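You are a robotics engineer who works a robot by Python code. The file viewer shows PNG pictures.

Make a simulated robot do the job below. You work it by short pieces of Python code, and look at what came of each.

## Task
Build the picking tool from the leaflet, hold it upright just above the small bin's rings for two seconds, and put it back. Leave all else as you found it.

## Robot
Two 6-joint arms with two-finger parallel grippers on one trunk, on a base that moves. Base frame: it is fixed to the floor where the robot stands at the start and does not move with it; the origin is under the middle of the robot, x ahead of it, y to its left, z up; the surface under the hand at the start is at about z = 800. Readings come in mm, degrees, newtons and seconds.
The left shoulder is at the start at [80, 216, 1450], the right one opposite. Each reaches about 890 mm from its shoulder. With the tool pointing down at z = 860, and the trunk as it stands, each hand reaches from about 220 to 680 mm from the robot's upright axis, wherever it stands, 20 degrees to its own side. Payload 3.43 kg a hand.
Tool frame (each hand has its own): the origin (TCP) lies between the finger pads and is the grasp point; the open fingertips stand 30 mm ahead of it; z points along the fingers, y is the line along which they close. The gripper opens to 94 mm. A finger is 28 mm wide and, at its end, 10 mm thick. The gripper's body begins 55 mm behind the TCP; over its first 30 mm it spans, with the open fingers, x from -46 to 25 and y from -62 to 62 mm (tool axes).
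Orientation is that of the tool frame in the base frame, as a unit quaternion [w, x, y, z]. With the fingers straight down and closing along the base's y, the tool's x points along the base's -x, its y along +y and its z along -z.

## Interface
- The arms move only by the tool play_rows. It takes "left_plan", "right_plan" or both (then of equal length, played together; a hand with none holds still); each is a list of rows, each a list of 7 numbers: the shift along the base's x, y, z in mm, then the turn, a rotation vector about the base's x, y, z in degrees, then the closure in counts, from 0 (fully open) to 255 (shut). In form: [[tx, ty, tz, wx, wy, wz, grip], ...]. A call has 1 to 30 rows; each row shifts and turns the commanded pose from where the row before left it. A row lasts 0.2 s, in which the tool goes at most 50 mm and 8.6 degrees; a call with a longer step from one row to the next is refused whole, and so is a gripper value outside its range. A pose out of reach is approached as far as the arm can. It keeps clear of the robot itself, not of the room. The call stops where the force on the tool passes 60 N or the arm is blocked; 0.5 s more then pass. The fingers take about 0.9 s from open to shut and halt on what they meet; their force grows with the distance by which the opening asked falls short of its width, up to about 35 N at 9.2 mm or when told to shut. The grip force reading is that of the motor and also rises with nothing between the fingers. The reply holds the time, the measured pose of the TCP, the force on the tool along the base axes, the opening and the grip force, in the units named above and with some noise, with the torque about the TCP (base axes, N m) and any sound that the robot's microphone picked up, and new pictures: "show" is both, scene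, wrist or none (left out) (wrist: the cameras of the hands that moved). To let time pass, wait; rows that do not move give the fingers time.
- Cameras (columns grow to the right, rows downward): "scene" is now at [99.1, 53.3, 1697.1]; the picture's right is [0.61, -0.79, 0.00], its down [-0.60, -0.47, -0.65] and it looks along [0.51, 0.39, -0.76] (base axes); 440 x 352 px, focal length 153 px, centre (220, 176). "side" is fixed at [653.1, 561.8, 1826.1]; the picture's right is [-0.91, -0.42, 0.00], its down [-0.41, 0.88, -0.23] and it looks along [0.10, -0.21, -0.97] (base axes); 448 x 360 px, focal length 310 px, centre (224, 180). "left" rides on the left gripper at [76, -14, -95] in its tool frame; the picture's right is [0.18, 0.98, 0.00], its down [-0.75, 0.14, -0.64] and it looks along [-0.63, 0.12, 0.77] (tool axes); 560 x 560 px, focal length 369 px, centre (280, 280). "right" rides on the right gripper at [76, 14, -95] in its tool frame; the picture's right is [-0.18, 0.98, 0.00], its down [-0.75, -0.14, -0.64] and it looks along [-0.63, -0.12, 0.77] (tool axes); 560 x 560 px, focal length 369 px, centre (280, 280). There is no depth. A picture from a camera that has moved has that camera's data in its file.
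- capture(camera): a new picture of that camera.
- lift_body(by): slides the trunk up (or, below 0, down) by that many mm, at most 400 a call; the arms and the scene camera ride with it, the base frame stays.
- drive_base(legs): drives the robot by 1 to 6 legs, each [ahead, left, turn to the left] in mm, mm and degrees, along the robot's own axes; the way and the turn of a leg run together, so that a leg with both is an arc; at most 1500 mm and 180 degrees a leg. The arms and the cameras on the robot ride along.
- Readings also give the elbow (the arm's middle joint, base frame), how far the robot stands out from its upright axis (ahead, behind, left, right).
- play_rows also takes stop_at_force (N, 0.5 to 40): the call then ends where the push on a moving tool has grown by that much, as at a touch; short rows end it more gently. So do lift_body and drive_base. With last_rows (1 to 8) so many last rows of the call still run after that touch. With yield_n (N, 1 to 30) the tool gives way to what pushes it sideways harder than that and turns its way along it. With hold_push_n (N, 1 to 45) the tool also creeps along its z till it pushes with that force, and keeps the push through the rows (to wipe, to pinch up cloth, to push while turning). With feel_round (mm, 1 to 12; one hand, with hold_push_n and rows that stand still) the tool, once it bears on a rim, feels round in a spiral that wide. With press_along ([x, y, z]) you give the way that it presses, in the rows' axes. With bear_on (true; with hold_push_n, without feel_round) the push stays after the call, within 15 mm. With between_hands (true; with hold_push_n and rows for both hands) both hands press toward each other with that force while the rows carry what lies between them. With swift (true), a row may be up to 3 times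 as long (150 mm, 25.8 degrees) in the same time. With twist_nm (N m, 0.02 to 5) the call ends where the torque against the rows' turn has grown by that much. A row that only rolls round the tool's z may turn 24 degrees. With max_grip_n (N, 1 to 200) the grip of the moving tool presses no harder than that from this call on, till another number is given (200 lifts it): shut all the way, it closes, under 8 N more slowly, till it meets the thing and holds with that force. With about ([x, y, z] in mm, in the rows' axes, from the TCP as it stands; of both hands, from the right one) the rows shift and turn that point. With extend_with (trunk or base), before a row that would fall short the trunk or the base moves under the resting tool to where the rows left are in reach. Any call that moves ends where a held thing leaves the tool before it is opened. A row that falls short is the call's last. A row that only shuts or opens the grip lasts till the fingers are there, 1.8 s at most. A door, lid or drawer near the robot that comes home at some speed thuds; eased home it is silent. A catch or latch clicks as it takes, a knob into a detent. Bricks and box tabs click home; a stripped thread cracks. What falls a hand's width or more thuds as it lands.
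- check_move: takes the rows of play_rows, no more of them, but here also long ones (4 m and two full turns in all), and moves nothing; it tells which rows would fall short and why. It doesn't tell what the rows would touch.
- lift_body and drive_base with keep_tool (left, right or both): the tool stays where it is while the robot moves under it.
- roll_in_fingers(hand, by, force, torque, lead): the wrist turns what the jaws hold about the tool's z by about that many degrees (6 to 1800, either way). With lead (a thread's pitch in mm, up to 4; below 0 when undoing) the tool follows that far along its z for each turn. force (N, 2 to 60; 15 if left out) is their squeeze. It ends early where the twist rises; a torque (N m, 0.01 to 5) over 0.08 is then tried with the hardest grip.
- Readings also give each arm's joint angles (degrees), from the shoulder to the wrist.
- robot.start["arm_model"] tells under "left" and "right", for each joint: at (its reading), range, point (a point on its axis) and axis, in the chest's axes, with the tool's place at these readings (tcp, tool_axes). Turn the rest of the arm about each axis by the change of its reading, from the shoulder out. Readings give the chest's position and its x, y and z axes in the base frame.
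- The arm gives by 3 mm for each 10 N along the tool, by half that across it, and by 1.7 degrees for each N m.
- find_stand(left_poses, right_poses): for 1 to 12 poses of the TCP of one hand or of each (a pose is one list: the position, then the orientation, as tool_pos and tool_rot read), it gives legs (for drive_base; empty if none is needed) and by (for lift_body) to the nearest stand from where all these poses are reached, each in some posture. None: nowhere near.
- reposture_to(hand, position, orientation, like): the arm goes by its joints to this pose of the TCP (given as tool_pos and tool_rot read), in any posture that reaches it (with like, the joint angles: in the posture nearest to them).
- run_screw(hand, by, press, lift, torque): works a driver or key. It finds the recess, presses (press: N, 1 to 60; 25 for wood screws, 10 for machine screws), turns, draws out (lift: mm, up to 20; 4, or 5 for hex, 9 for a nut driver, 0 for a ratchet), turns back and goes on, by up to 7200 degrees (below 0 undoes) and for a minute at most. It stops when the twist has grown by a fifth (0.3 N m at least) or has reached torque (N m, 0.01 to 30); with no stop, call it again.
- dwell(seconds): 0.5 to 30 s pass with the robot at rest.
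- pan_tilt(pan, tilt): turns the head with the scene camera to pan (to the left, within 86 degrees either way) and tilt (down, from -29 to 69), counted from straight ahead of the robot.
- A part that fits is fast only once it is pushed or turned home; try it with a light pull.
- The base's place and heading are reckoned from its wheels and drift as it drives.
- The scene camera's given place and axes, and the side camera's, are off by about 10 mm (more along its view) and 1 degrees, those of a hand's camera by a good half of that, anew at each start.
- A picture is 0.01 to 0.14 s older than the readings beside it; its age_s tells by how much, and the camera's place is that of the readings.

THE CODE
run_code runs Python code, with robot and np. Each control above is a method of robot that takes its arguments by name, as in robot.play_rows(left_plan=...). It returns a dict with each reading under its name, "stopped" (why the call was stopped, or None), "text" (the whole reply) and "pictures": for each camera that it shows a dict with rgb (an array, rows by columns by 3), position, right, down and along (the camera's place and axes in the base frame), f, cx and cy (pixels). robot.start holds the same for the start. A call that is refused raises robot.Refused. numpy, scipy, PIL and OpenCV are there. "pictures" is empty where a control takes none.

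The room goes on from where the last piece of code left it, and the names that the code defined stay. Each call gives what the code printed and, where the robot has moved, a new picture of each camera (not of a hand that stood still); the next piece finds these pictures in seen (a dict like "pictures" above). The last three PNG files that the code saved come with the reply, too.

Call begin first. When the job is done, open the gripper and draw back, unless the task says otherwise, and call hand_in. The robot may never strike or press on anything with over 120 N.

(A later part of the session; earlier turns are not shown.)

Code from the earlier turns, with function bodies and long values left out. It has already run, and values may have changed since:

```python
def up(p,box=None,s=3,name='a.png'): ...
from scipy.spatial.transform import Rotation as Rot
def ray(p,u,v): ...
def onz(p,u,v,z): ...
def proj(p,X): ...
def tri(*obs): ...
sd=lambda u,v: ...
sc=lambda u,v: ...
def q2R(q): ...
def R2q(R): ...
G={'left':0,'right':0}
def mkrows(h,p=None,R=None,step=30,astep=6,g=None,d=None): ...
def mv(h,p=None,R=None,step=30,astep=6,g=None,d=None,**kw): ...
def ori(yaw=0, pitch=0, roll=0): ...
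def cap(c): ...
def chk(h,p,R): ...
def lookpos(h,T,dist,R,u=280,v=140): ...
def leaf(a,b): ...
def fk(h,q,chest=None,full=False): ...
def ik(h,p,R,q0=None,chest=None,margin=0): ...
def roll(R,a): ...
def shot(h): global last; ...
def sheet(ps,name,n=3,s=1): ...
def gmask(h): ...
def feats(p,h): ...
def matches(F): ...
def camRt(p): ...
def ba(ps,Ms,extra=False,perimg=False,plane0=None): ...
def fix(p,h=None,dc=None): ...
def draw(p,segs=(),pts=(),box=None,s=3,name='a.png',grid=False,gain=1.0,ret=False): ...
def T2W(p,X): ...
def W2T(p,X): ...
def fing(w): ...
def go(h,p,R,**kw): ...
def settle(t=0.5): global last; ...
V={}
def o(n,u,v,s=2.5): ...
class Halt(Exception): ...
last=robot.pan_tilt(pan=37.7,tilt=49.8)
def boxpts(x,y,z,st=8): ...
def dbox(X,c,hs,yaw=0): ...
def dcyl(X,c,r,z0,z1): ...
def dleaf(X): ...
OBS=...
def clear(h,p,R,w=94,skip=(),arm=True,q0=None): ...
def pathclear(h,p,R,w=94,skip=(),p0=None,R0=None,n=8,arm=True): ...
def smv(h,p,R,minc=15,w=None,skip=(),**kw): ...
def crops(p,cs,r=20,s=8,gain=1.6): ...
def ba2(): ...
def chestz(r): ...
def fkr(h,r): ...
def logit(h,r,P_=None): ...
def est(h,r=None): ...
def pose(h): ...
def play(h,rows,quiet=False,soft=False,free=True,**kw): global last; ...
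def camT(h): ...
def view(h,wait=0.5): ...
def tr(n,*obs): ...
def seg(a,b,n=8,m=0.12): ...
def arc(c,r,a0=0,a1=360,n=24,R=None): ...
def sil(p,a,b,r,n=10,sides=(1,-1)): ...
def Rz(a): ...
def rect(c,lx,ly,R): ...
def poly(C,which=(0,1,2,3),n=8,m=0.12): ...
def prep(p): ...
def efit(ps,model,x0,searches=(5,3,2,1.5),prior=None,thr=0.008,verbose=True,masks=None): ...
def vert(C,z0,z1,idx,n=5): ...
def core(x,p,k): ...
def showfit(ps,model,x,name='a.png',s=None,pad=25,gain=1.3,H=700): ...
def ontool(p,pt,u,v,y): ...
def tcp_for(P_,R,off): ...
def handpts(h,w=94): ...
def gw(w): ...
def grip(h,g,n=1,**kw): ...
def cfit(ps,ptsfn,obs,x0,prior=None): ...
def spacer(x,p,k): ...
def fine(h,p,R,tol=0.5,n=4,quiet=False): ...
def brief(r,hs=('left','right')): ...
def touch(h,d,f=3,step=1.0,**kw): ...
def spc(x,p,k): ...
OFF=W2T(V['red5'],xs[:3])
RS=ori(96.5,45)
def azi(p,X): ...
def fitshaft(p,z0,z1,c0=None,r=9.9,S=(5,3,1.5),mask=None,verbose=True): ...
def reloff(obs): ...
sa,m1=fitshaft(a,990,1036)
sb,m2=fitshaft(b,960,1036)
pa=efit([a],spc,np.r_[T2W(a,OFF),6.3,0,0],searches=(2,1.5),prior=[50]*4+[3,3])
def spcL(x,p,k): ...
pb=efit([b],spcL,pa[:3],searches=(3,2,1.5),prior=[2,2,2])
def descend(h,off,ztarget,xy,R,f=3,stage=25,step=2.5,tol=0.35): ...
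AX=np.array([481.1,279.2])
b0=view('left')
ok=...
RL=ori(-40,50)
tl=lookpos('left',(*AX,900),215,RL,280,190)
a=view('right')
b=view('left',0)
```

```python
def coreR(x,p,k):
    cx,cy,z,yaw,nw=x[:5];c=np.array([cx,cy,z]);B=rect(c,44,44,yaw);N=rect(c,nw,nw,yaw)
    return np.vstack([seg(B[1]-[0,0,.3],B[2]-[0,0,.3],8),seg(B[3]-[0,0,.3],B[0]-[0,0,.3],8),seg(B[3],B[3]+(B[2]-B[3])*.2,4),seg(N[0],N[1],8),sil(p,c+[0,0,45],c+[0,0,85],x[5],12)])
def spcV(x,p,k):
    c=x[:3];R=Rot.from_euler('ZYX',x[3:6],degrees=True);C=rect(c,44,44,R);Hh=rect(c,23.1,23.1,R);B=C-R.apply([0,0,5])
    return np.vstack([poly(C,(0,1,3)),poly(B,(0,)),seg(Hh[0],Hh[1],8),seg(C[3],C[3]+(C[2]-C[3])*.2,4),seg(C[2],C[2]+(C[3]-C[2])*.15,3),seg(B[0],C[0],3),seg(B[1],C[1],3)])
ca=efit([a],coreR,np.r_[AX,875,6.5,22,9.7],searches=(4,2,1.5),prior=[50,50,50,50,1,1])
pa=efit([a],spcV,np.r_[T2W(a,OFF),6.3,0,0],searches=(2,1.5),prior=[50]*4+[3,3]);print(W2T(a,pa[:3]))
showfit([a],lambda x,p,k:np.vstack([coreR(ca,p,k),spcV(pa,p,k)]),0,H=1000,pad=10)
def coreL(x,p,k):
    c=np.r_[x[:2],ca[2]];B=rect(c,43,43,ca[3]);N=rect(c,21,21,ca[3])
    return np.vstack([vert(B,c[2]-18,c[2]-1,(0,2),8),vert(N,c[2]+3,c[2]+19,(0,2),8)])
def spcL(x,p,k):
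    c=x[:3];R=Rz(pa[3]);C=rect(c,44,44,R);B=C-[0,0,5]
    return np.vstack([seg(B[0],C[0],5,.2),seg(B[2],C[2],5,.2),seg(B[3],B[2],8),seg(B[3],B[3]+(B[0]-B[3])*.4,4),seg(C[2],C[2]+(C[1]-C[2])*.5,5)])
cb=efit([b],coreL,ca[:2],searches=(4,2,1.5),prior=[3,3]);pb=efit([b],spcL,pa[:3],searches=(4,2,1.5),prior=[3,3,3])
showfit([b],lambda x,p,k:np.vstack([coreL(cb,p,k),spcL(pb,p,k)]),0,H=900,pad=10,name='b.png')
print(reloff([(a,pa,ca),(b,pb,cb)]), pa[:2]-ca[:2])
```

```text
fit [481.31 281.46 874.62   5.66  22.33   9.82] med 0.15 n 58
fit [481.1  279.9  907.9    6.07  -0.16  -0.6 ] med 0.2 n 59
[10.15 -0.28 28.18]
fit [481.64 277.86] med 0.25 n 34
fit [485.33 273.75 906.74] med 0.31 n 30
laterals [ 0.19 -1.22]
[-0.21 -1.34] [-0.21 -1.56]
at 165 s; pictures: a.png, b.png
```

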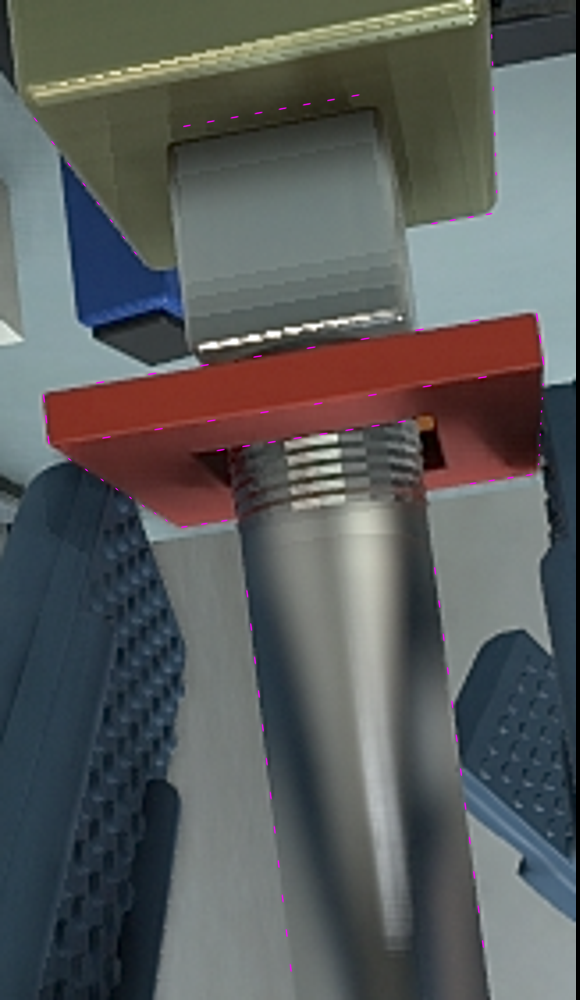

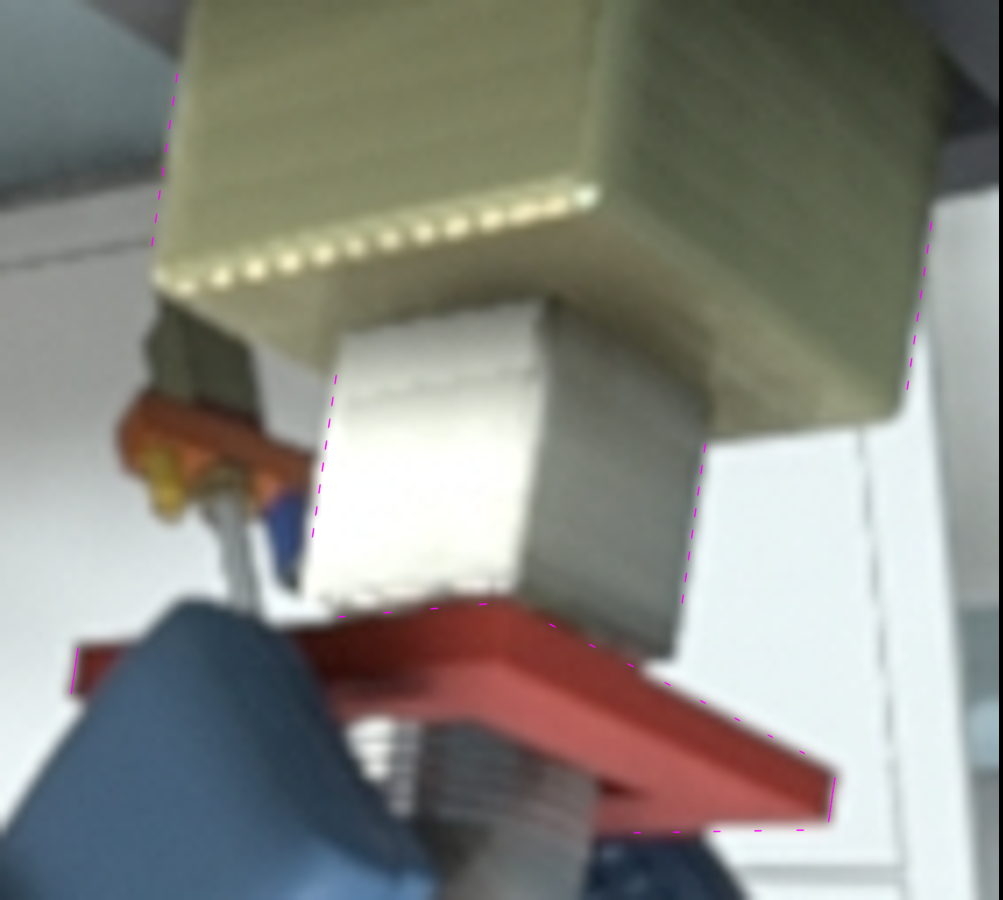

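```python
def nudge(h,d,rv=(0,0,0),n=2): 
    return play(h,[[*(np.array(d,float)/n),*(np.array(rv,float)/n),G[h]]]*n+[[0]*6+[G[h]]],quiet=True)
def meas_sp():
    global a,b,ca,pa,cb,pb,OFF
    a=view('right');b=view('left',0)
    ca=efit([a],coreR,ca,searches=(4,2,1.5),prior=[50,50,50,50,1,1],verbose=False)
    pa=efit([a],spcV,np.r_[T2W(a,OFF),pa[3:]],searches=(2,1.5),prior=[50]*4+[3,3],verbose=False);OFF=W2T(a,pa[:3])
    cb=efit([b],coreL,cb,searches=(4,2,1.5),prior=[3,3],verbose=False);pb=efit([b],spcL,np.r_[pb[:2],pa[2]-1.1],searches=(4,2,1.5),prior=[3,3,3],verbose=False)
    e=reloff([(a,pa,ca),(b,pb,cb)]);print('off',e,pa[:2]-ca[:2],'height over body',pa[2]-5-ca[2],'ypr',pa[3:],'core yaw',ca[3]);return e
nudge('right',(0.2,1.4,-2.5))
e=meas_sp()
```

```text
laterals [-0.5   0.69]
off [0.5  0.49] [0.5  0.24] height over body 26.349715962495907 ypr [ 6.03  0.   -0.51] core yaw 5.6237338737172395
at 166 s; pictures: scene, side
```

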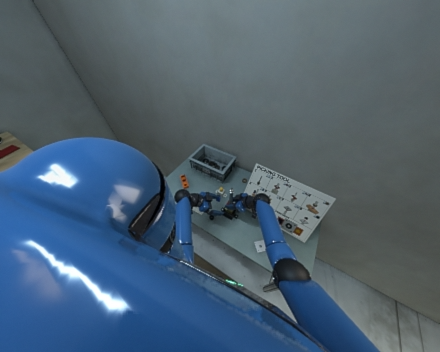

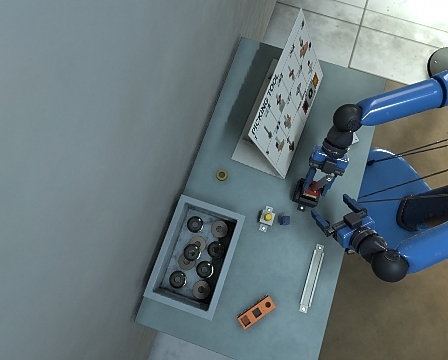

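```python
touch('right',(-0.4,-0.3,-2.5),f=2.5,step=0.5)
e=meas_sp()
r=touch('right',(-e[0]*.6,-e[1]*.6,-6),f=2.5,step=0.5)
e=meas_sp()
draw(a,box=(160,80,400,320),s=4,grid=20,gain=1.3);draw(b,box=(160,60,400,300),s=4,grid=20,gain=1.3,name='b.png')
```

```text
right est [482.6 268.7 928.9] ypr [96.5 44.7 -0.2] F [0.0, -0.7, -1.1] T [0.01, 0.01, 0.0] w 43.1 gf 20.2
laterals [-0.64  0.76]
off [0.65 0.48] [0.64 0.1 ] height over body 22.947494083578817 ypr [ 5.98 -0.   -0.71] core yaw 5.829614475325099
right est [483.2 268.3 924.3] ypr [96.5 44.6 -0. ] F [-0.4, 0.5, -0.2] T [0.02, 0.03, 0.02] w 43.1 gf 20.1
laterals [-0.53  0.25]
off [ 0.53 -0.07] [ 0.52 -0.38] height over body 17.56500678537691 ypr [ 5.94  0.1  -0.68] core yaw 5.86597812305005
at 172 s; pictures: scene, right, side, a.png, b.png
```

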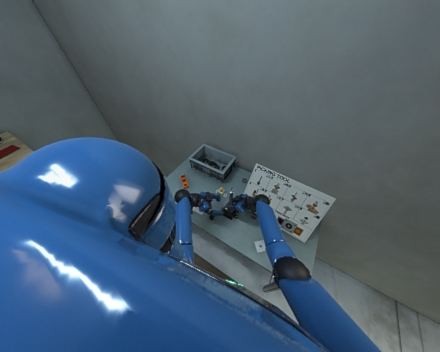

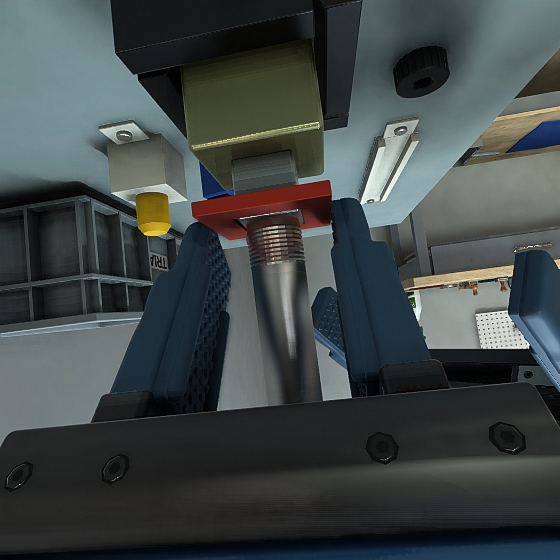

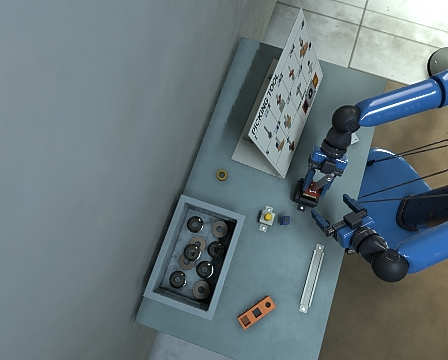

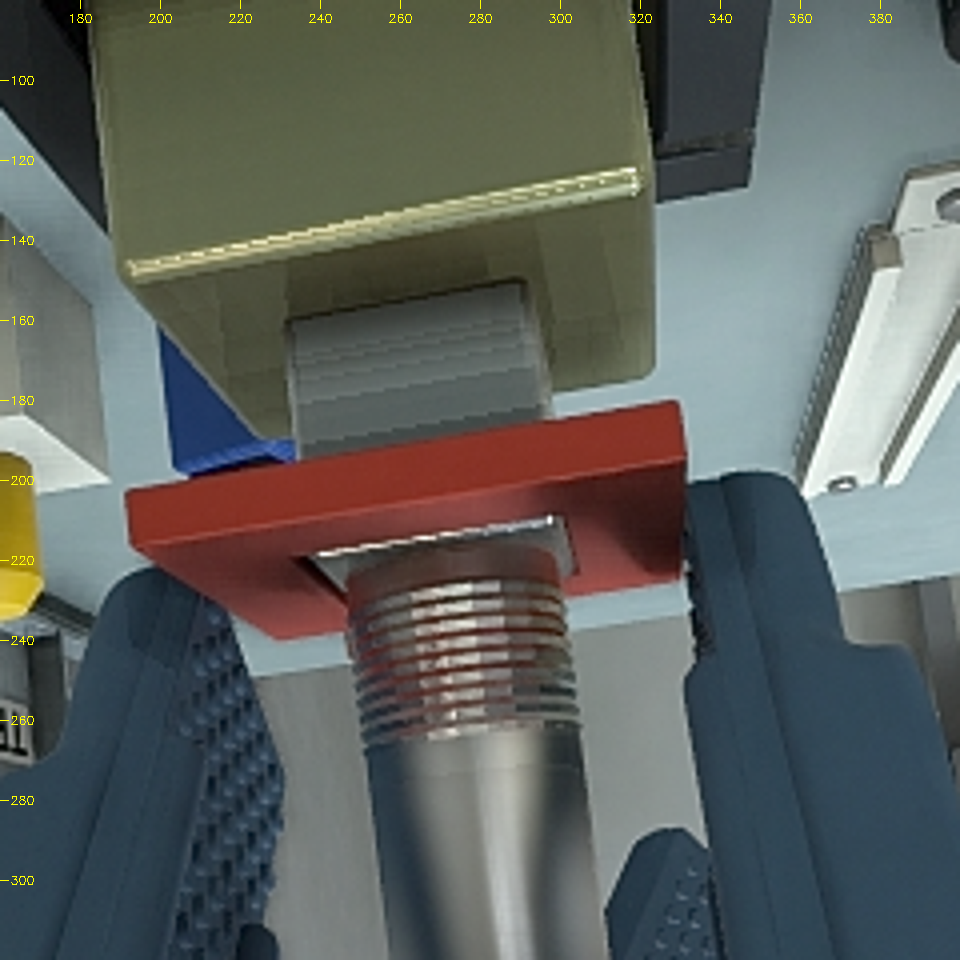

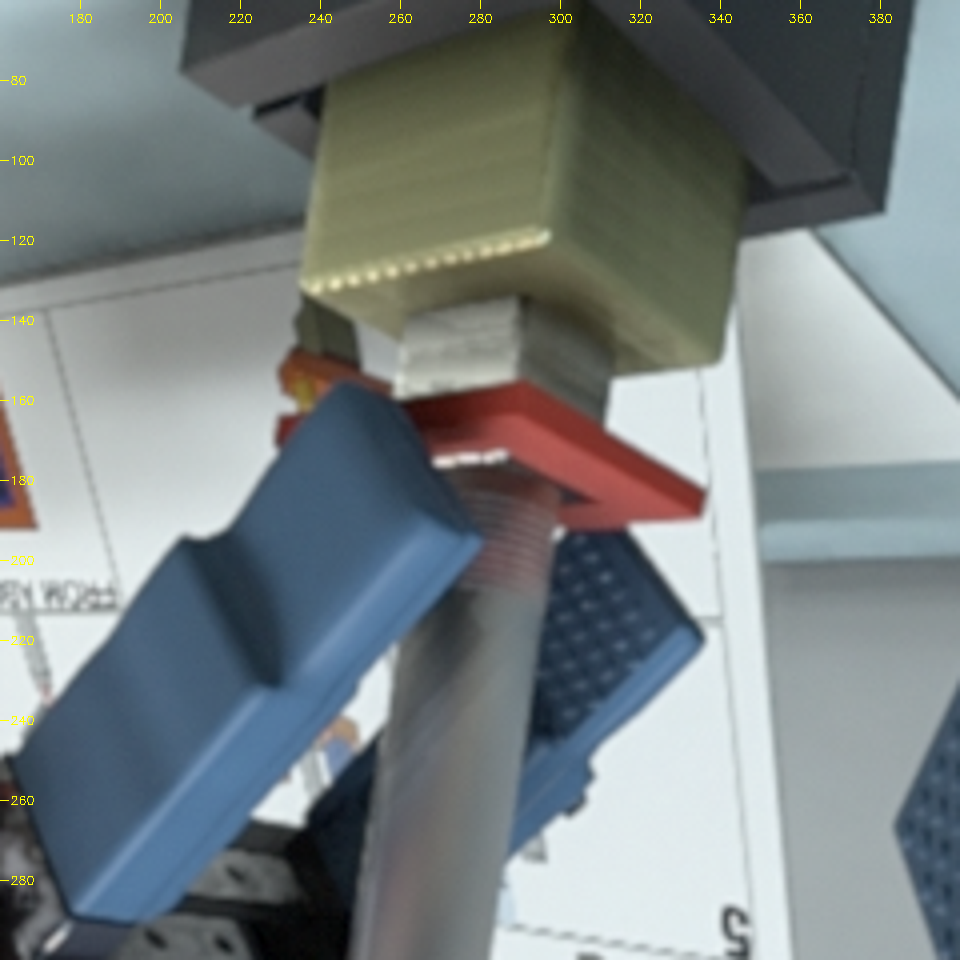

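```python
touch('right',(-0.3,0,-21),f=5,step=1)
a=view('right');b=view('left',0);brief(last,('right',));print(T2W(a,OFF))
draw(a,box=(160,80,400,320),s=4,grid=20,gain=1.3);draw(b,box=(160,40,400,280),s=4,grid=20,gain=1.3,name='b.png')
```

```text
right est [481.4 268.2 907.2] ypr [96.5 44.7 -0.2] F [0.6, 0.6, 1.8] T [0.06, 0.0, -0.03] w 43.1 gf 20.2
STOPPED stopped in row 20 (right hand): the force on the tool changed by as much as was asked; the commanded pose now lies on the row's line, as far along as the tool got
  >> stopped in row 20 (right hand): the force on the tool changed by as much as was asked; the commanded pose now lies on the row's line, as far along as the tool got
right est [481.8 268.4 907.6] ypr [96.5 44.7 -0.2] F [-0.59, 0.01, 1.37] T [0.08, 0.03, 0.01] w 43.1 gf 20.1
[480.7  281.09 880.44]
at 177 s; pictures: scene, right, side, a.png, b.png
```

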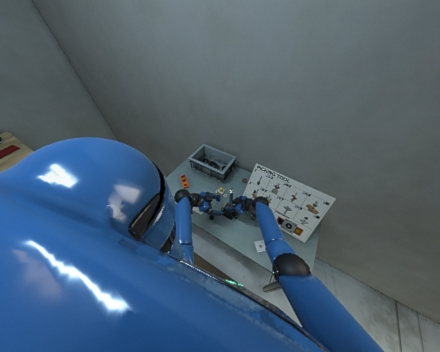

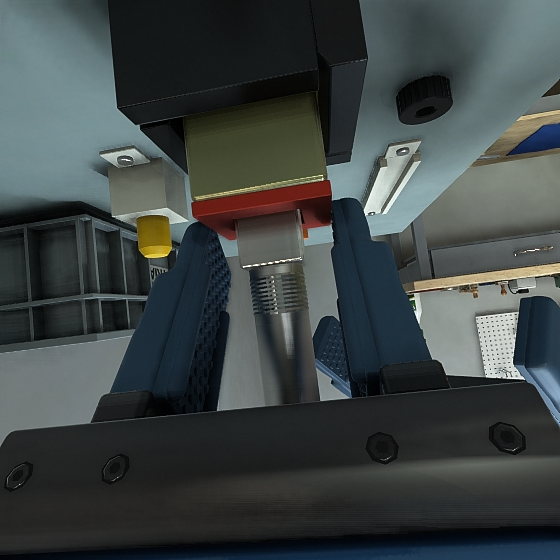

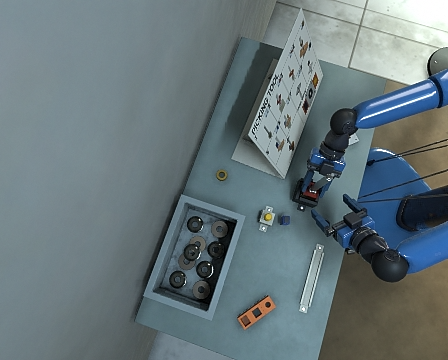

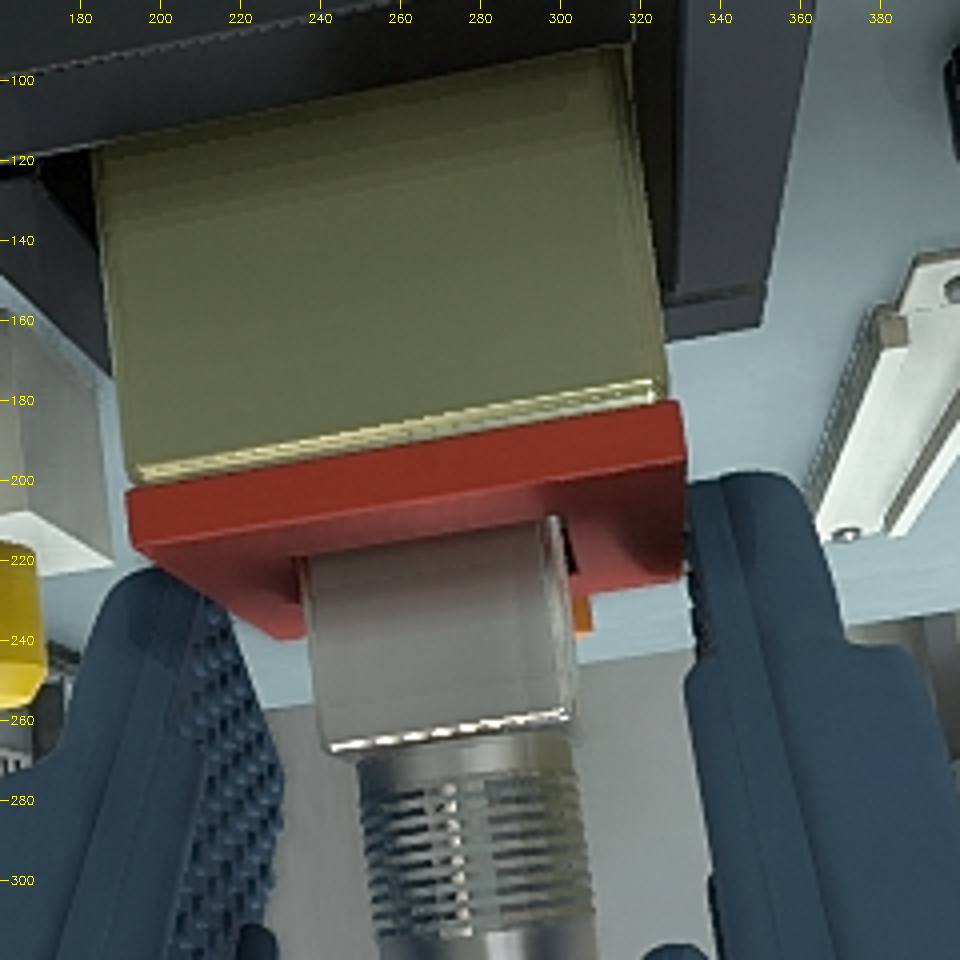

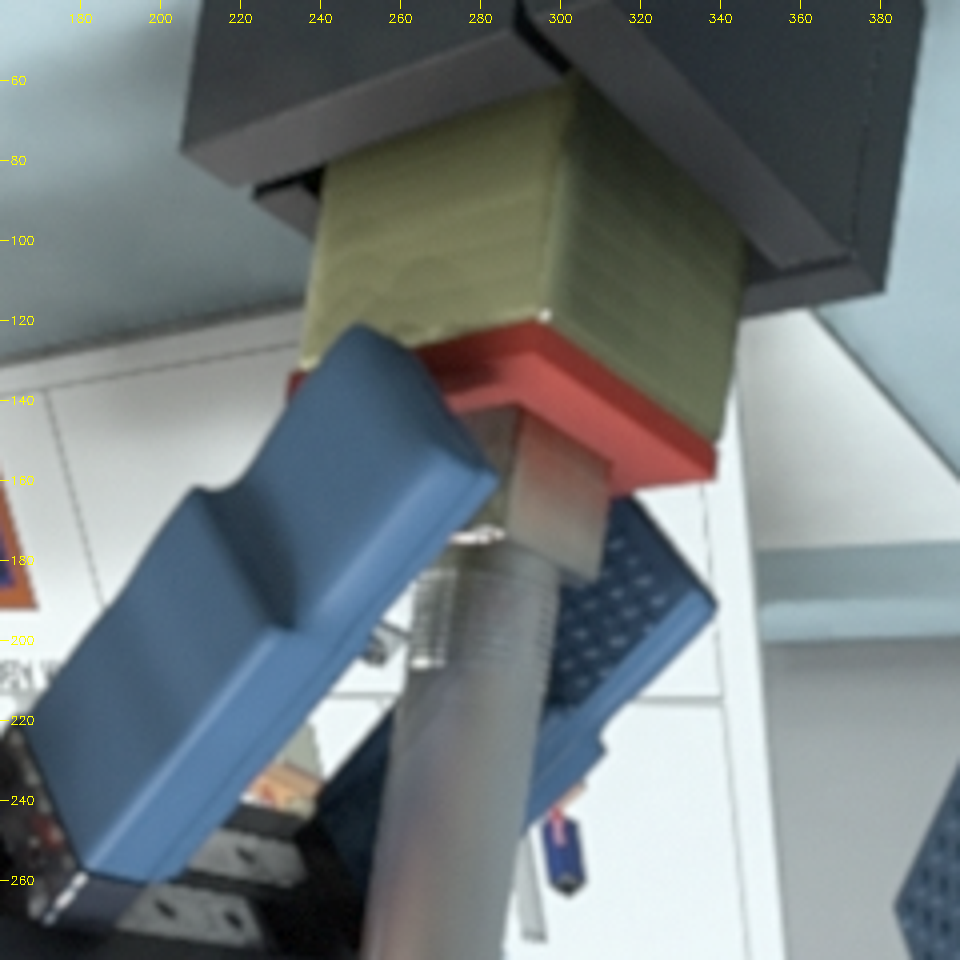

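```python
grip('right',gw(62),n=2)
mv('right',d=(4,-35,12),step=10)
V['sp_done']=view('right')
smv('right',(470,140,960),ori(90,45),minc=8)
smv('right',(450,-40,1000),ori(50,35))
BARC=np.array([485.3,683.6]);
for pitch in (0,20,30,45):
    for nm,P_,yaw in [('pick',(*BARC,808),59),('stage',(450,140,808),96),('top',(*AX,1085),96),('low',(*AX,890),96)]:
        R=ori(yaw,pitch);t=tcp_for(P_,R,(0,0,20));q,e=ik('left',t,R,q0=[0,10,0,90,0,-90,-60] if yaw>90 else [45,30,0,50,0,-50,0]);print(pitch,nm,q,round(e,1))
```

```text
right est [481.4 268.1 907. ] ypr [96.5 44.7 -0.2] F [-0.01, -0.1, 0.38] T [0.03, 0.01, 0.01] w 61.9 gf 0.1
right est [485.4 231.4 918.6] ypr [96.6 44.6 -0.2] F [0.3, -0.4, 1.3] T [-0.01, 0.0, -0.03] w 61.9 gf 0.1
right est [469.6 140.1 959.7] ypr [90.2 45.2  0. ] F [0.2, 0.4, -1.0] T [-0.02, -0.04, 0.02] w 61.9 gf 0.1
right est [ 451.6  -40.7 1001.1] ypr [50.1 35.   0.2] F [0.2, 0.2, -0.3] T [0.03, -0.02, 0.03] w 61.9 gf 0.2
0 pick [ 49.08  48.4    0.    12.5   -0.   -51.08   9.93] 46.1
0 stage [-11.64   4.21   0.    81.89   0.01 -86.11 107.64] 0.0
0 top [   8.93    8.85    0.    121.82    0.   -115.     87.07] 54.0
0 low [  8.93   7.97   0.    92.     0.01 -99.99  87.07] 0.0
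20 pick [ 47.73  45.39   0.    12.5   -6.12 -37.06  15.41] 7.9
20 stage [-22.     9.82   0.    72.33 -17.57 -91.77 118.95] 0.0
20 top [  -3.      9.63    0.    118.68  -26.93 -115.     82.19] 46.8
20 low [ -1.9    8.43   0.    88.98 -20.09 -99.67  94.88] 0.0
30 pick [ 46.89  35.25   0.    28.65 -10.56 -34.94  19.21] 0.0
30 stage [-26.23  14.     0.    63.53 -25.08 -94.22 124.09] 0.0
30 top [  -7.86   10.46    0.    114.98  -38.78 -115.     80.56] 40.4
30 low [ -6.76   9.51   0.    84.61 -29.66 -99.94  99.04] 0.0
45 pick [ 45.68  26.74   0.    36.45 -26.92 -21.1   34.86] 0.0
45 stage [-31.24  23.58   0.    41.81 -34.42 -95.44 133.35] 0.0
45 top [ -13.53   11.77    0.    107.71  -54.25 -115.     79.62] 29.2
45 low [ -12.85   12.33    0.     74.4   -42.93 -100.83  105.85] 0.0
at 183 s; pictures: scene, right, side
```

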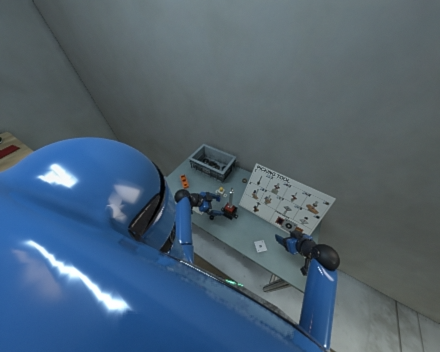

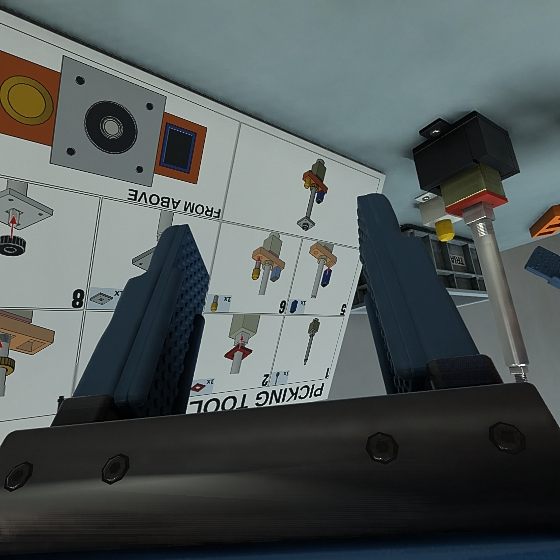

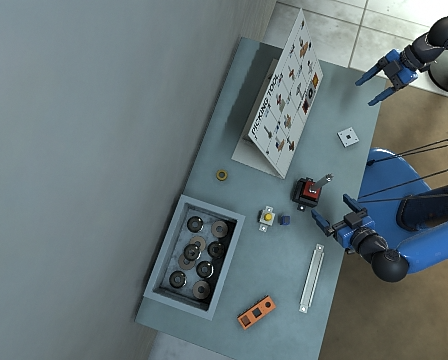

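```python
OBS['core']=lambda X:dbox(X,(*AX,850),(22,22,30),6)
smv('left',(390,400,970),ori(-15,40),minc=10)
RB=ori(58.6,30)
smv('left',(450,620,930),ori(45,30))
grip('left',gw(62))
u=np.array([np.cos(np.radians(58.6)),np.sin(np.radians(58.6)),0])
t=tcp_for(np.r_[BARC,801.5]-5*u,RB,(14,0,30));print(t)
smv('left',t+[0,0,55],RB)
p=view('left');V['or2']=p
def bar(x,p,k):
    c=x[:3];R=Rot.from_euler('ZYX',x[3:6],degrees=True);L,W,hw,d1,pl_,pw,d2,r=x[6:14]
    ex=R.apply([1,0,0])
    return np.vstack([poly(rect(c,L,W,R),n=12),poly(rect(c,hw,hw,R),n=6),poly(rect(c+ex*d1,pl_,pw,R),n=6),arc(c-ex*d2,r,n=20,R=R)])
xb=efit([p],bar,np.r_[BARC,817.5,58.6,0,0,117,38,23.1,41,21,26,41,8.3],searches=(4,3,2,1.5),prior=[50,50,.5,50,.2,.2]+[5]*8)
showfit([p],bar,xb,H=1000)
```

```text
left est [390.3 399.6 970. ] ypr [-14.7  40.2   0.1] F [0.8, 0.1, 0.3] T [-0.01, 0.04, -0.02] w 93.9 gf 0.1
left est [449.2 618.6 932.1] ypr [45.  29.8  0.1] F [0.6, 0.2, -0.8] T [-0.01, 0.01, 0.02] w 93.9 gf 0.0
left est [449.7 617.9 931.3] ypr [45.  29.8  0.1] F [-0.08, -0.04, 0.01] T [0.01, 0.02, 0.02] w 62.2 gf 0.0
[481.2  676.88 834.48]
left est [481.3 676.5 891. ] ypr [58.6 30.   0.1] F [0.7, 0.2, 0.0] T [0.0, 0.0, 0.0] w 62.2 gf 0.1
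fit [485.57 684.92 817.5   58.46   0.02  -0.01 116.15  38.29  23.01  41.61  19.9   26.76  41.76   8.6 ] med 0.11 n 109
at 189 s; pictures: scene, left, side, a.png
```

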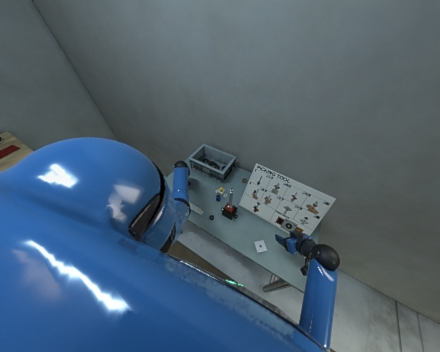

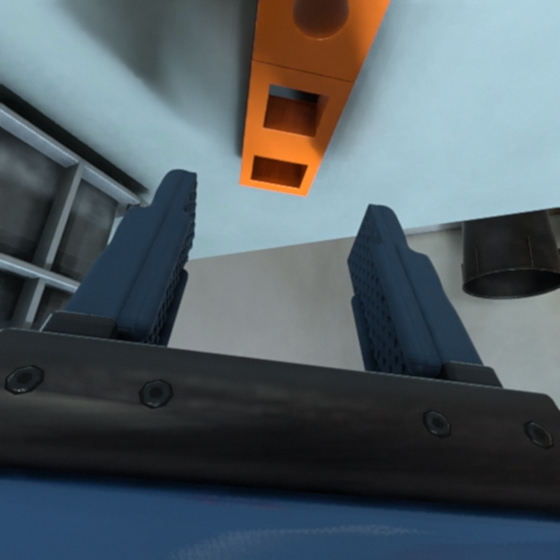

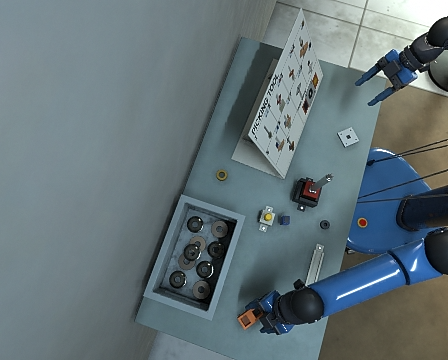

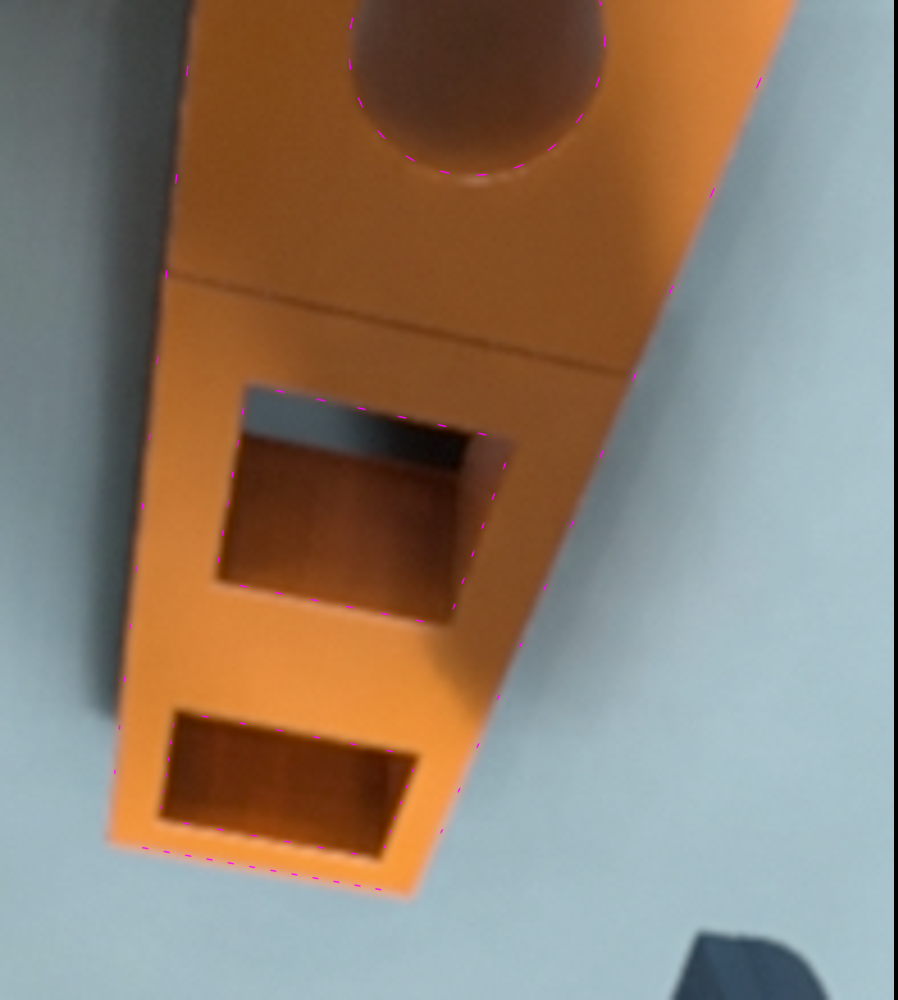

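```python
BARC=xb[:2];RB=ori(58.5,30)
t=tcp_for(np.r_[BARC,801.5]-5*u,RB,(14,0,30))
smv('left',t+[0,0,14],RB,minc=5,step=15);fine('left',t+[0,0,10],RB,tol=0.8)
r=touch('left',(0,0,-13),f=2.5)
nudge('left',(0,0,1.2))
grip('left',255,n=2,max_grip_n=25);settle();brief(last,('left',))
ZB0=est('left')[0][2]
mv('left',d=(0,0,20),step=5)
p=view('left');brief(last,('left',))
xb=efit([p],bar,np.r_[BARC,817.5+20,58.5,0,0,xb[6:]],searches=(5,3,2,1.5),prior=[50]*4+[3,3]+[.1]*8)
BOFF=W2T(p,xb[:3]);print(BOFF)
showfit([p],bar,xb,H=800)
```

```text
left est [481.7 679.5 848.6] ypr [58.6 30.   0.1] F [0.3, -0.5, 0.5] T [-0.04, 0.01, -0.02] w 62.2 gf 0.1
left est [482.2 678.4 844.8] ypr [58.6 30.   0.1] F [-0.6, -0.2, 0.1] T [-0.02, -0.03, 0.02] w 62.2 gf 0.1
left est [481.7 677.6 833. ] ypr [58.7 29.9 -0. ] F [1.1, 0.4, 0.4] T [0.0, -0.05, -0.01] w 62.2 gf 0.7
STOPPED stopped in row 12 (left hand): the force on the tool changed by as much as was asked; the commanded pose now lies on the row's line, as far along as the tool got
  >> stopped in row 12 (left hand): the force on the tool changed by as much as was asked; the commanded pose now lies on the row's line, as far along as the tool got
left est [481.4 677.9 833.7] ypr [58.  30.6  0.1] F [0.0, -0.05, 0.36] T [-0.04, 0.07, -0.02] w 37.7 gf 20.4
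left est [481.7 678.3 834.3] ypr [58.1 30.4  0.1] F [-0.19, 0.02, 1.26] T [0.06, -0.04, -0.02] w 37.7 gf 20.8
left est [481.4 677.8 854.9] ypr [58.  30.4  0.1] F [0.9, -0.3, -0.5] T [-0.02, -0.01, -0.01] w 37.7 gf 20.4
left est [481.1 677.4 854.3] ypr [58.  30.4  0.1] F [0.06, -0.07, -0.62] T [0.0, -0.03, -0.01] w 37.7 gf 20.6
fit [484.72 683.65 837.98  58.38   0.02  -0.03 116.16  37.66  22.97  41.61  19.89  26.75  41.55   8.24] med 0.2 n 130
[ 1.96  0.22 17.71]
at 200 s; pictures: scene, left, side, a.png
```

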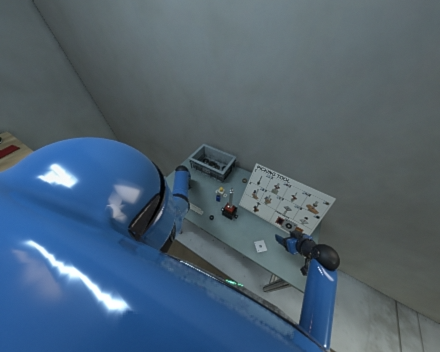

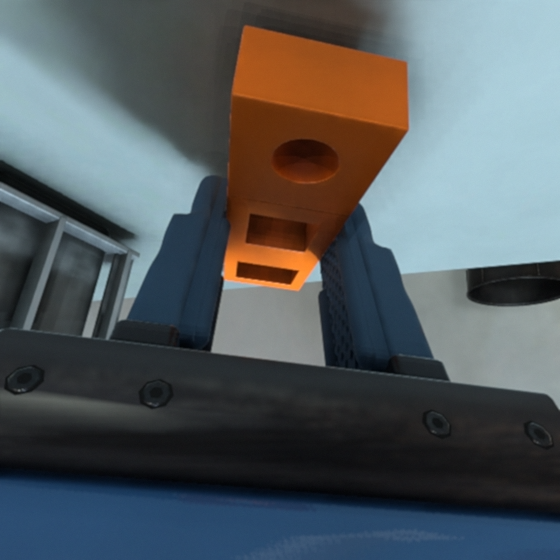

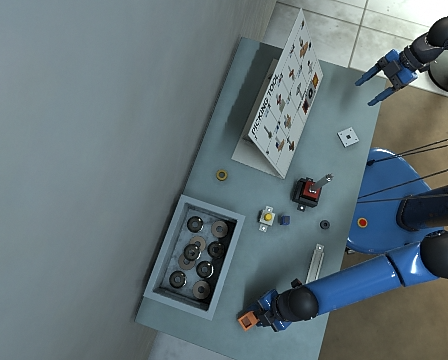

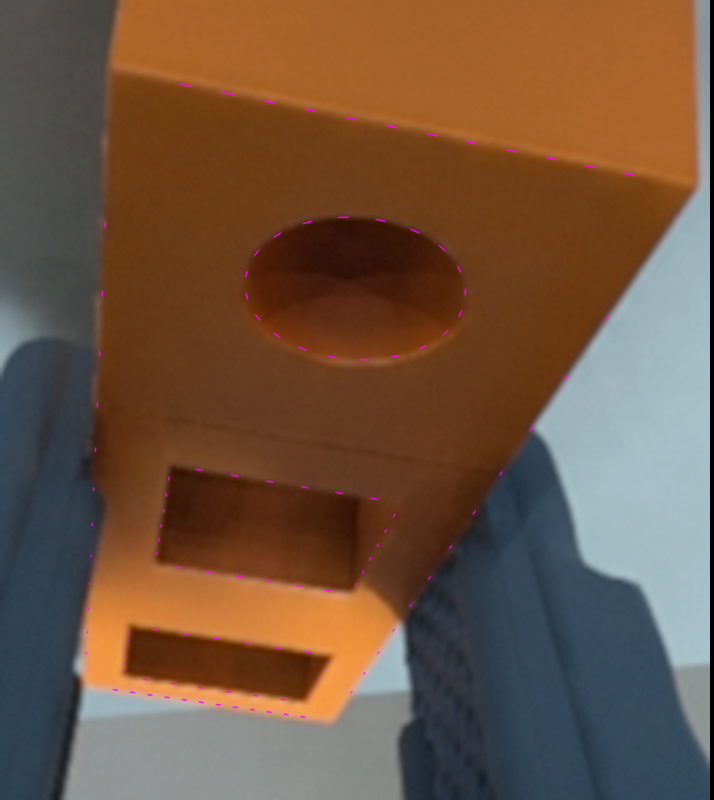

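```python
smv('right',(430,-280,1000),ori(10,25))
smv('left',(440,580,935),ori(60,30.4),minc=8)
smv('left',(385,400,935),ori(68,30.4))
smv('left',(370,270,935),ori(85,30.4))
smv('left',(400,140,935),ori(95.6,30.4))
RB=ori(95.6,30.4)
t=tcp_for((440,140,817.5+12),RB,BOFF);print(t)
smv('left',t,RB,minc=8,step=15)
p=view('left')
```

```text
right est [ 429.5 -282.5 1004.1] ypr [ 9.7 24.8  0.3] F [0.1, -0.3, -0.5] T [0.01, -0.05, -0.03] w 61.9 gf 0.0
left est [437.6 576.2 935.3] ypr [60.1 29.9  0.1] F [-0.2, 1.0, -0.8] T [-0.02, -0.02, 0.02] w 37.7 gf 20.7
left est [386.2 402.1 937.2] ypr [68.5 30.2 -0.2] F [0.0, 0.5, -0.6] T [0.01, -0.02, 0.01] w 37.7 gf 20.4
left est [368.7 271.3 933.8] ypr [84.8 30.1  0.1] F [0.5, 0.7, -1.3] T [0.03, 0.01, -0.02] w 37.7 gf 20.7
Traceback (most recent call last):
  File "code48", line 6, in <module>
    smv('left',(400,140,935),ori(95.6,30.4))
    ~~~^^^^^^^^^^^^^^^^^^^^^^^^^^^^^^^^^^^^^
  File "code18", line 52, in smv
    if c[0]<minc: raise Halt('clearance %s'%(c,))
                  ^^^^^^^^^^^^^^^^^^^^^^^^^^^^^^^
Halt: clearance (-2.559745312885902, 'IK', 'fail', np.float64(1.0))
at 207 s; pictures: scene, right, left, side
```

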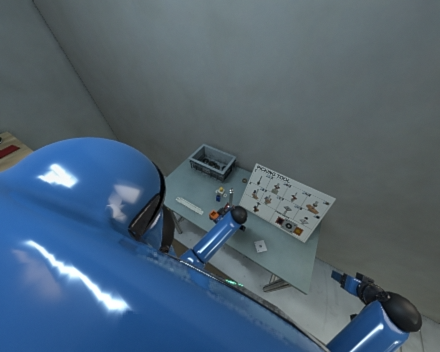

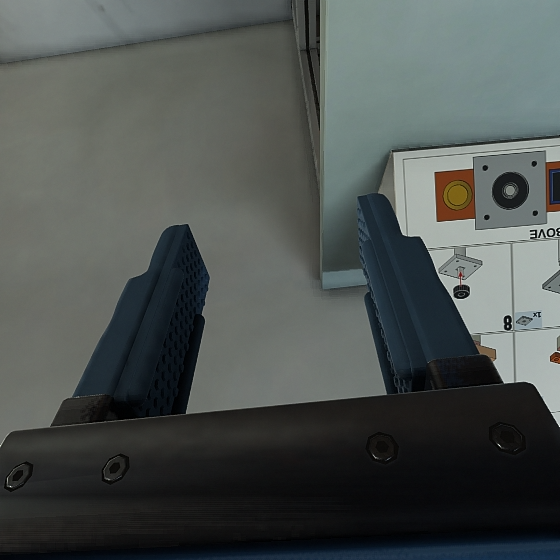

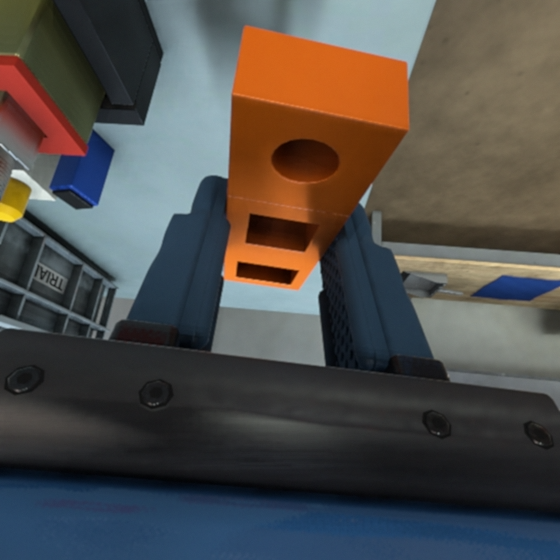

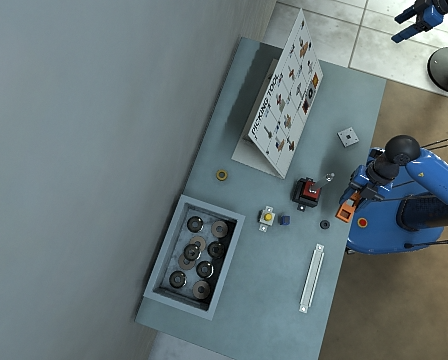

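```python
smv('left',(400,150,895),ori(88,30.4))
RB=ori(93,30.4)
t=tcp_for((440,140,817.5+12),RB,BOFF);print(t)
smv('left',t,RB,minc=8,step=15)
p=view('left')
xb=efit([p],bar,np.r_[T2W(p,BOFF),93.4,0,0,xb[6:]],searches=(3,2,1.5),prior=[50]*4+[3,3]+[.1]*8);print(W2T(p,xb[:3]))
```

```text
left est [401.9 151.7 894.1] ypr [88.3 30.  -0.1] F [0.6, 0.3, -1.1] T [0.02, 0.0, -0.02] w 37.7 gf 19.9
[440.6  132.75 845.77]
left est [439.9 131.6 846.5] ypr [92.9 30.1 -0. ] F [-0.6, 0.4, -0.7] T [0.01, -0.04, 0.01] w 37.7 gf 20.6
fit [439.06 137.16 829.8   93.21   0.44  -0.16 116.16  37.67  22.96  41.61  19.88  26.74  41.57   8.31] med 0.19 n 130
[ 2.3   0.15 17.06]
at 211 s; pictures: scene, left, side
```

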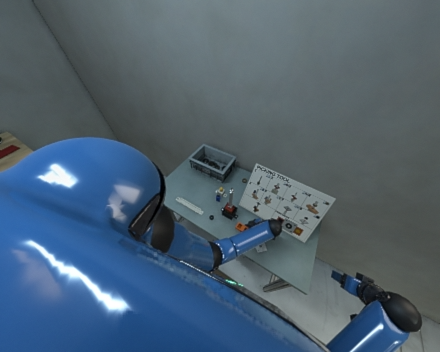

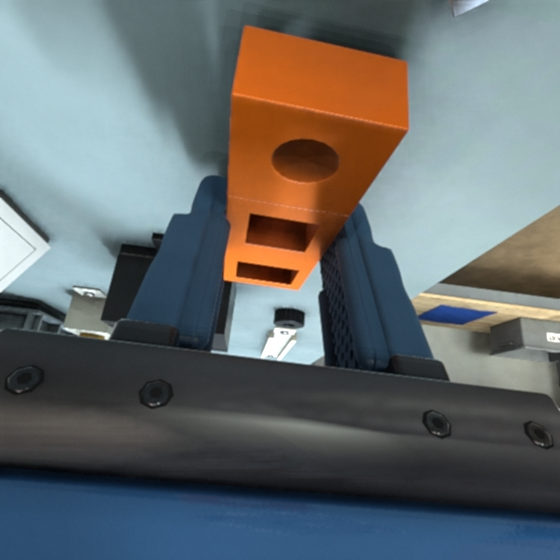

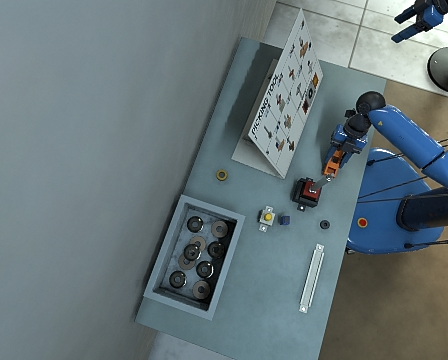

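```python
touch('left',(0,3,-3),f=3)
touch('left',(0,0,-14),f=3)
grip('left',gw(62),n=2)
mv('left',d=(0,0,40),step=10)
V['or3']=view('left')
smv('left',(400,150,900),ori(85,30.4),minc=8)
smv('left',(370,270,935),ori(70,30.4))
smv('left',(385,400,960),ori(20,35))
smv('left',(420,450,980),ori(-20,40))
```

```text
left est [440.  134.4 841.5] ypr [92.9 30.1 -0. ] F [0.0, 0.6, 0.1] T [0.0, -0.01, 0.01] w 37.7 gf 20.4
left est [440.6 134.5 834. ] ypr [92.9 30.3 -0. ] F [-0.7, 0.3, 0.2] T [0.03, 0.05, 0.03] w 37.7 gf 20.2
STOPPED stopped in row 9 (left hand): the force on the tool changed by as much as was asked; the commanded pose now lies on the row's line, as far along as the tool got
  >> stopped in row 9 (left hand): the force on the tool changed by as much as was asked; the commanded pose now lies on the row's line, as far along as the tool got
left est [440.3 134.7 833.9] ypr [92.9 30.2  0.1] F [0.16, 0.07, 0.19] T [0.0, 0.0, 0.0] w 61.7 gf 0.1
left est [439.9 134.8 873.7] ypr [92.9 30.2  0.1] F [0.0, -0.2, -1.4] T [-0.01, 0.01, -0.01] w 61.7 gf 0.1
left est [401.1 150.6 900.1] ypr [85.1 30.3 -0.3] F [-0.1, -0.5, 0.9] T [-0.01, 0.02, 0.01] w 61.7 gf 0.1
left est [368.7 271.8 937.8] ypr [70.2 30.5 -0.4] F [-1.0, 0.5, 0.3] T [0.01, -0.01, 0.02] w 61.7 gf 0.0
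Traceback (most recent call last):
  File "code50", line 9, in <module>
    smv('left',(385,400,960),ori(20,35))
    ~~~^^^^^^^^^^^^^^^^^^^^^^^^^^^^^^^^^
  File "code18", line 55, in smv
    if not t.startswith('every row'): raise Halt(t)
                                      ^^^^^^^^^^^^^
Halt: left hand would fall short: row 6, 7 (row 6: the arm would meet the robot's body; short by 9.0 mm and 4.0 degrees; the last pose is in reach with the trunk moved by -100.0 mm; with extend_with the robot looks for a place from which the rows are in reach)
at 219 s; pictures: scene, left, side
```

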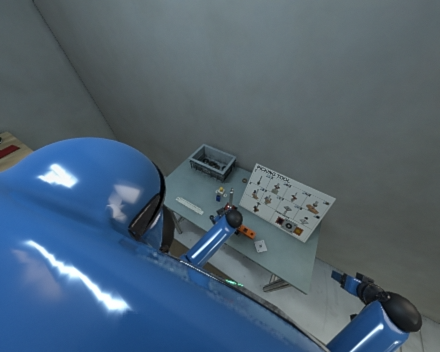

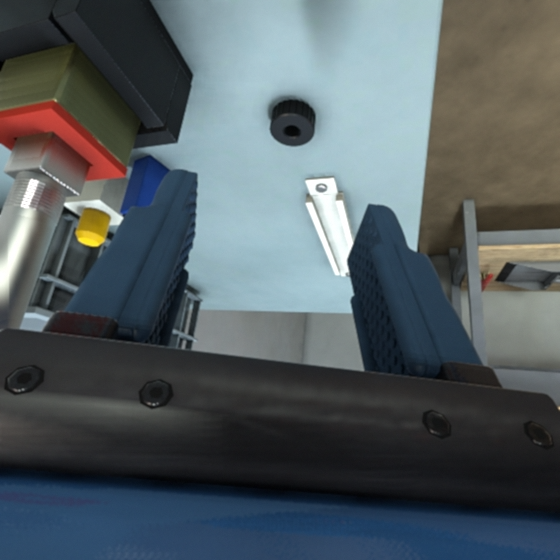

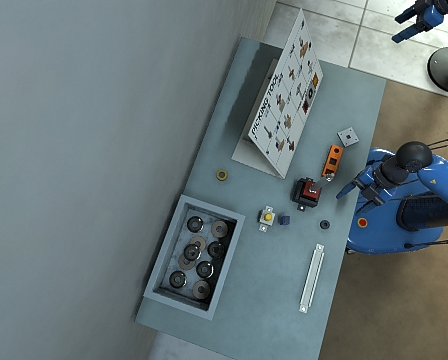

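```python
V['blk1']=view('left')
smv('left',(400,420,935),ori(65,30))
smv('left',(460,490,970),ori(15,32))
smv('left',(440,480,980),ori(-20,40))
smv('right',(450,-40,1000),ori(50,35))
RS=ori(93.2,45)
t=tcp_for((439.5,140,801.2),RS,(14,0,30))
smv('right',t+[0,0,110],RS)
smv('right',t+[0,10,45],RS)
p=view('right');V['or4']=p
xb=efit([p],bar,np.r_[439.5,140,817.5,93.2,0,0,xb[6:]],searches=(5,3,2,1.5),prior=[50,50,.5,50,.2,.2]+[1]*8)
showfit([p],bar,xb,H=900)
```

```text
left est [402.2 417.4 933.2] ypr [65.4 30.  -0.4] F [0.3, 0.3, 0.3] T [-0.01, -0.02, -0.02] w 61.7 gf 0.0
left est [458.4 492.5 971.4] ypr [15.2 31.9 -0.4] F [-0.2, 0.0, 0.5] T [0.0, 0.01, 0.01] w 61.7 gf 0.0
left est [439.2 479.9 978.2] ypr [-20.1  39.9   0.1] F [0.2, -0.2, 0.1] T [0.02, 0.0, 0.02] w 61.7 gf 0.0
right est [ 450.6  -39.8 1001.6] ypr [49.9 34.8  0.1] F [-0.5, 0.6, -0.3] T [0.02, 0.01, 0.0] w 61.9 gf 0.0
right est [441.4 130.3 941.5] ypr [93.2 44.7  0.1] F [0.1, 0.0, 0.2] T [-0.04, 0.01, 0.0] w 61.9 gf 0.1
right est [441.4 138.9 875.9] ypr [93.  44.9  0.2] F [0.4, 0.0, -0.4] T [0.0, -0.01, 0.04] w 61.9 gf 0.0
fit [440.65 141.43 818.97  92.9    0.01  -0.01 116.17  37.76  23.05  41.1   20.33  26.9   44.88   8.92] med 0.1 n 113
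at 231 s; pictures: scene, right, left, side, a.png
```

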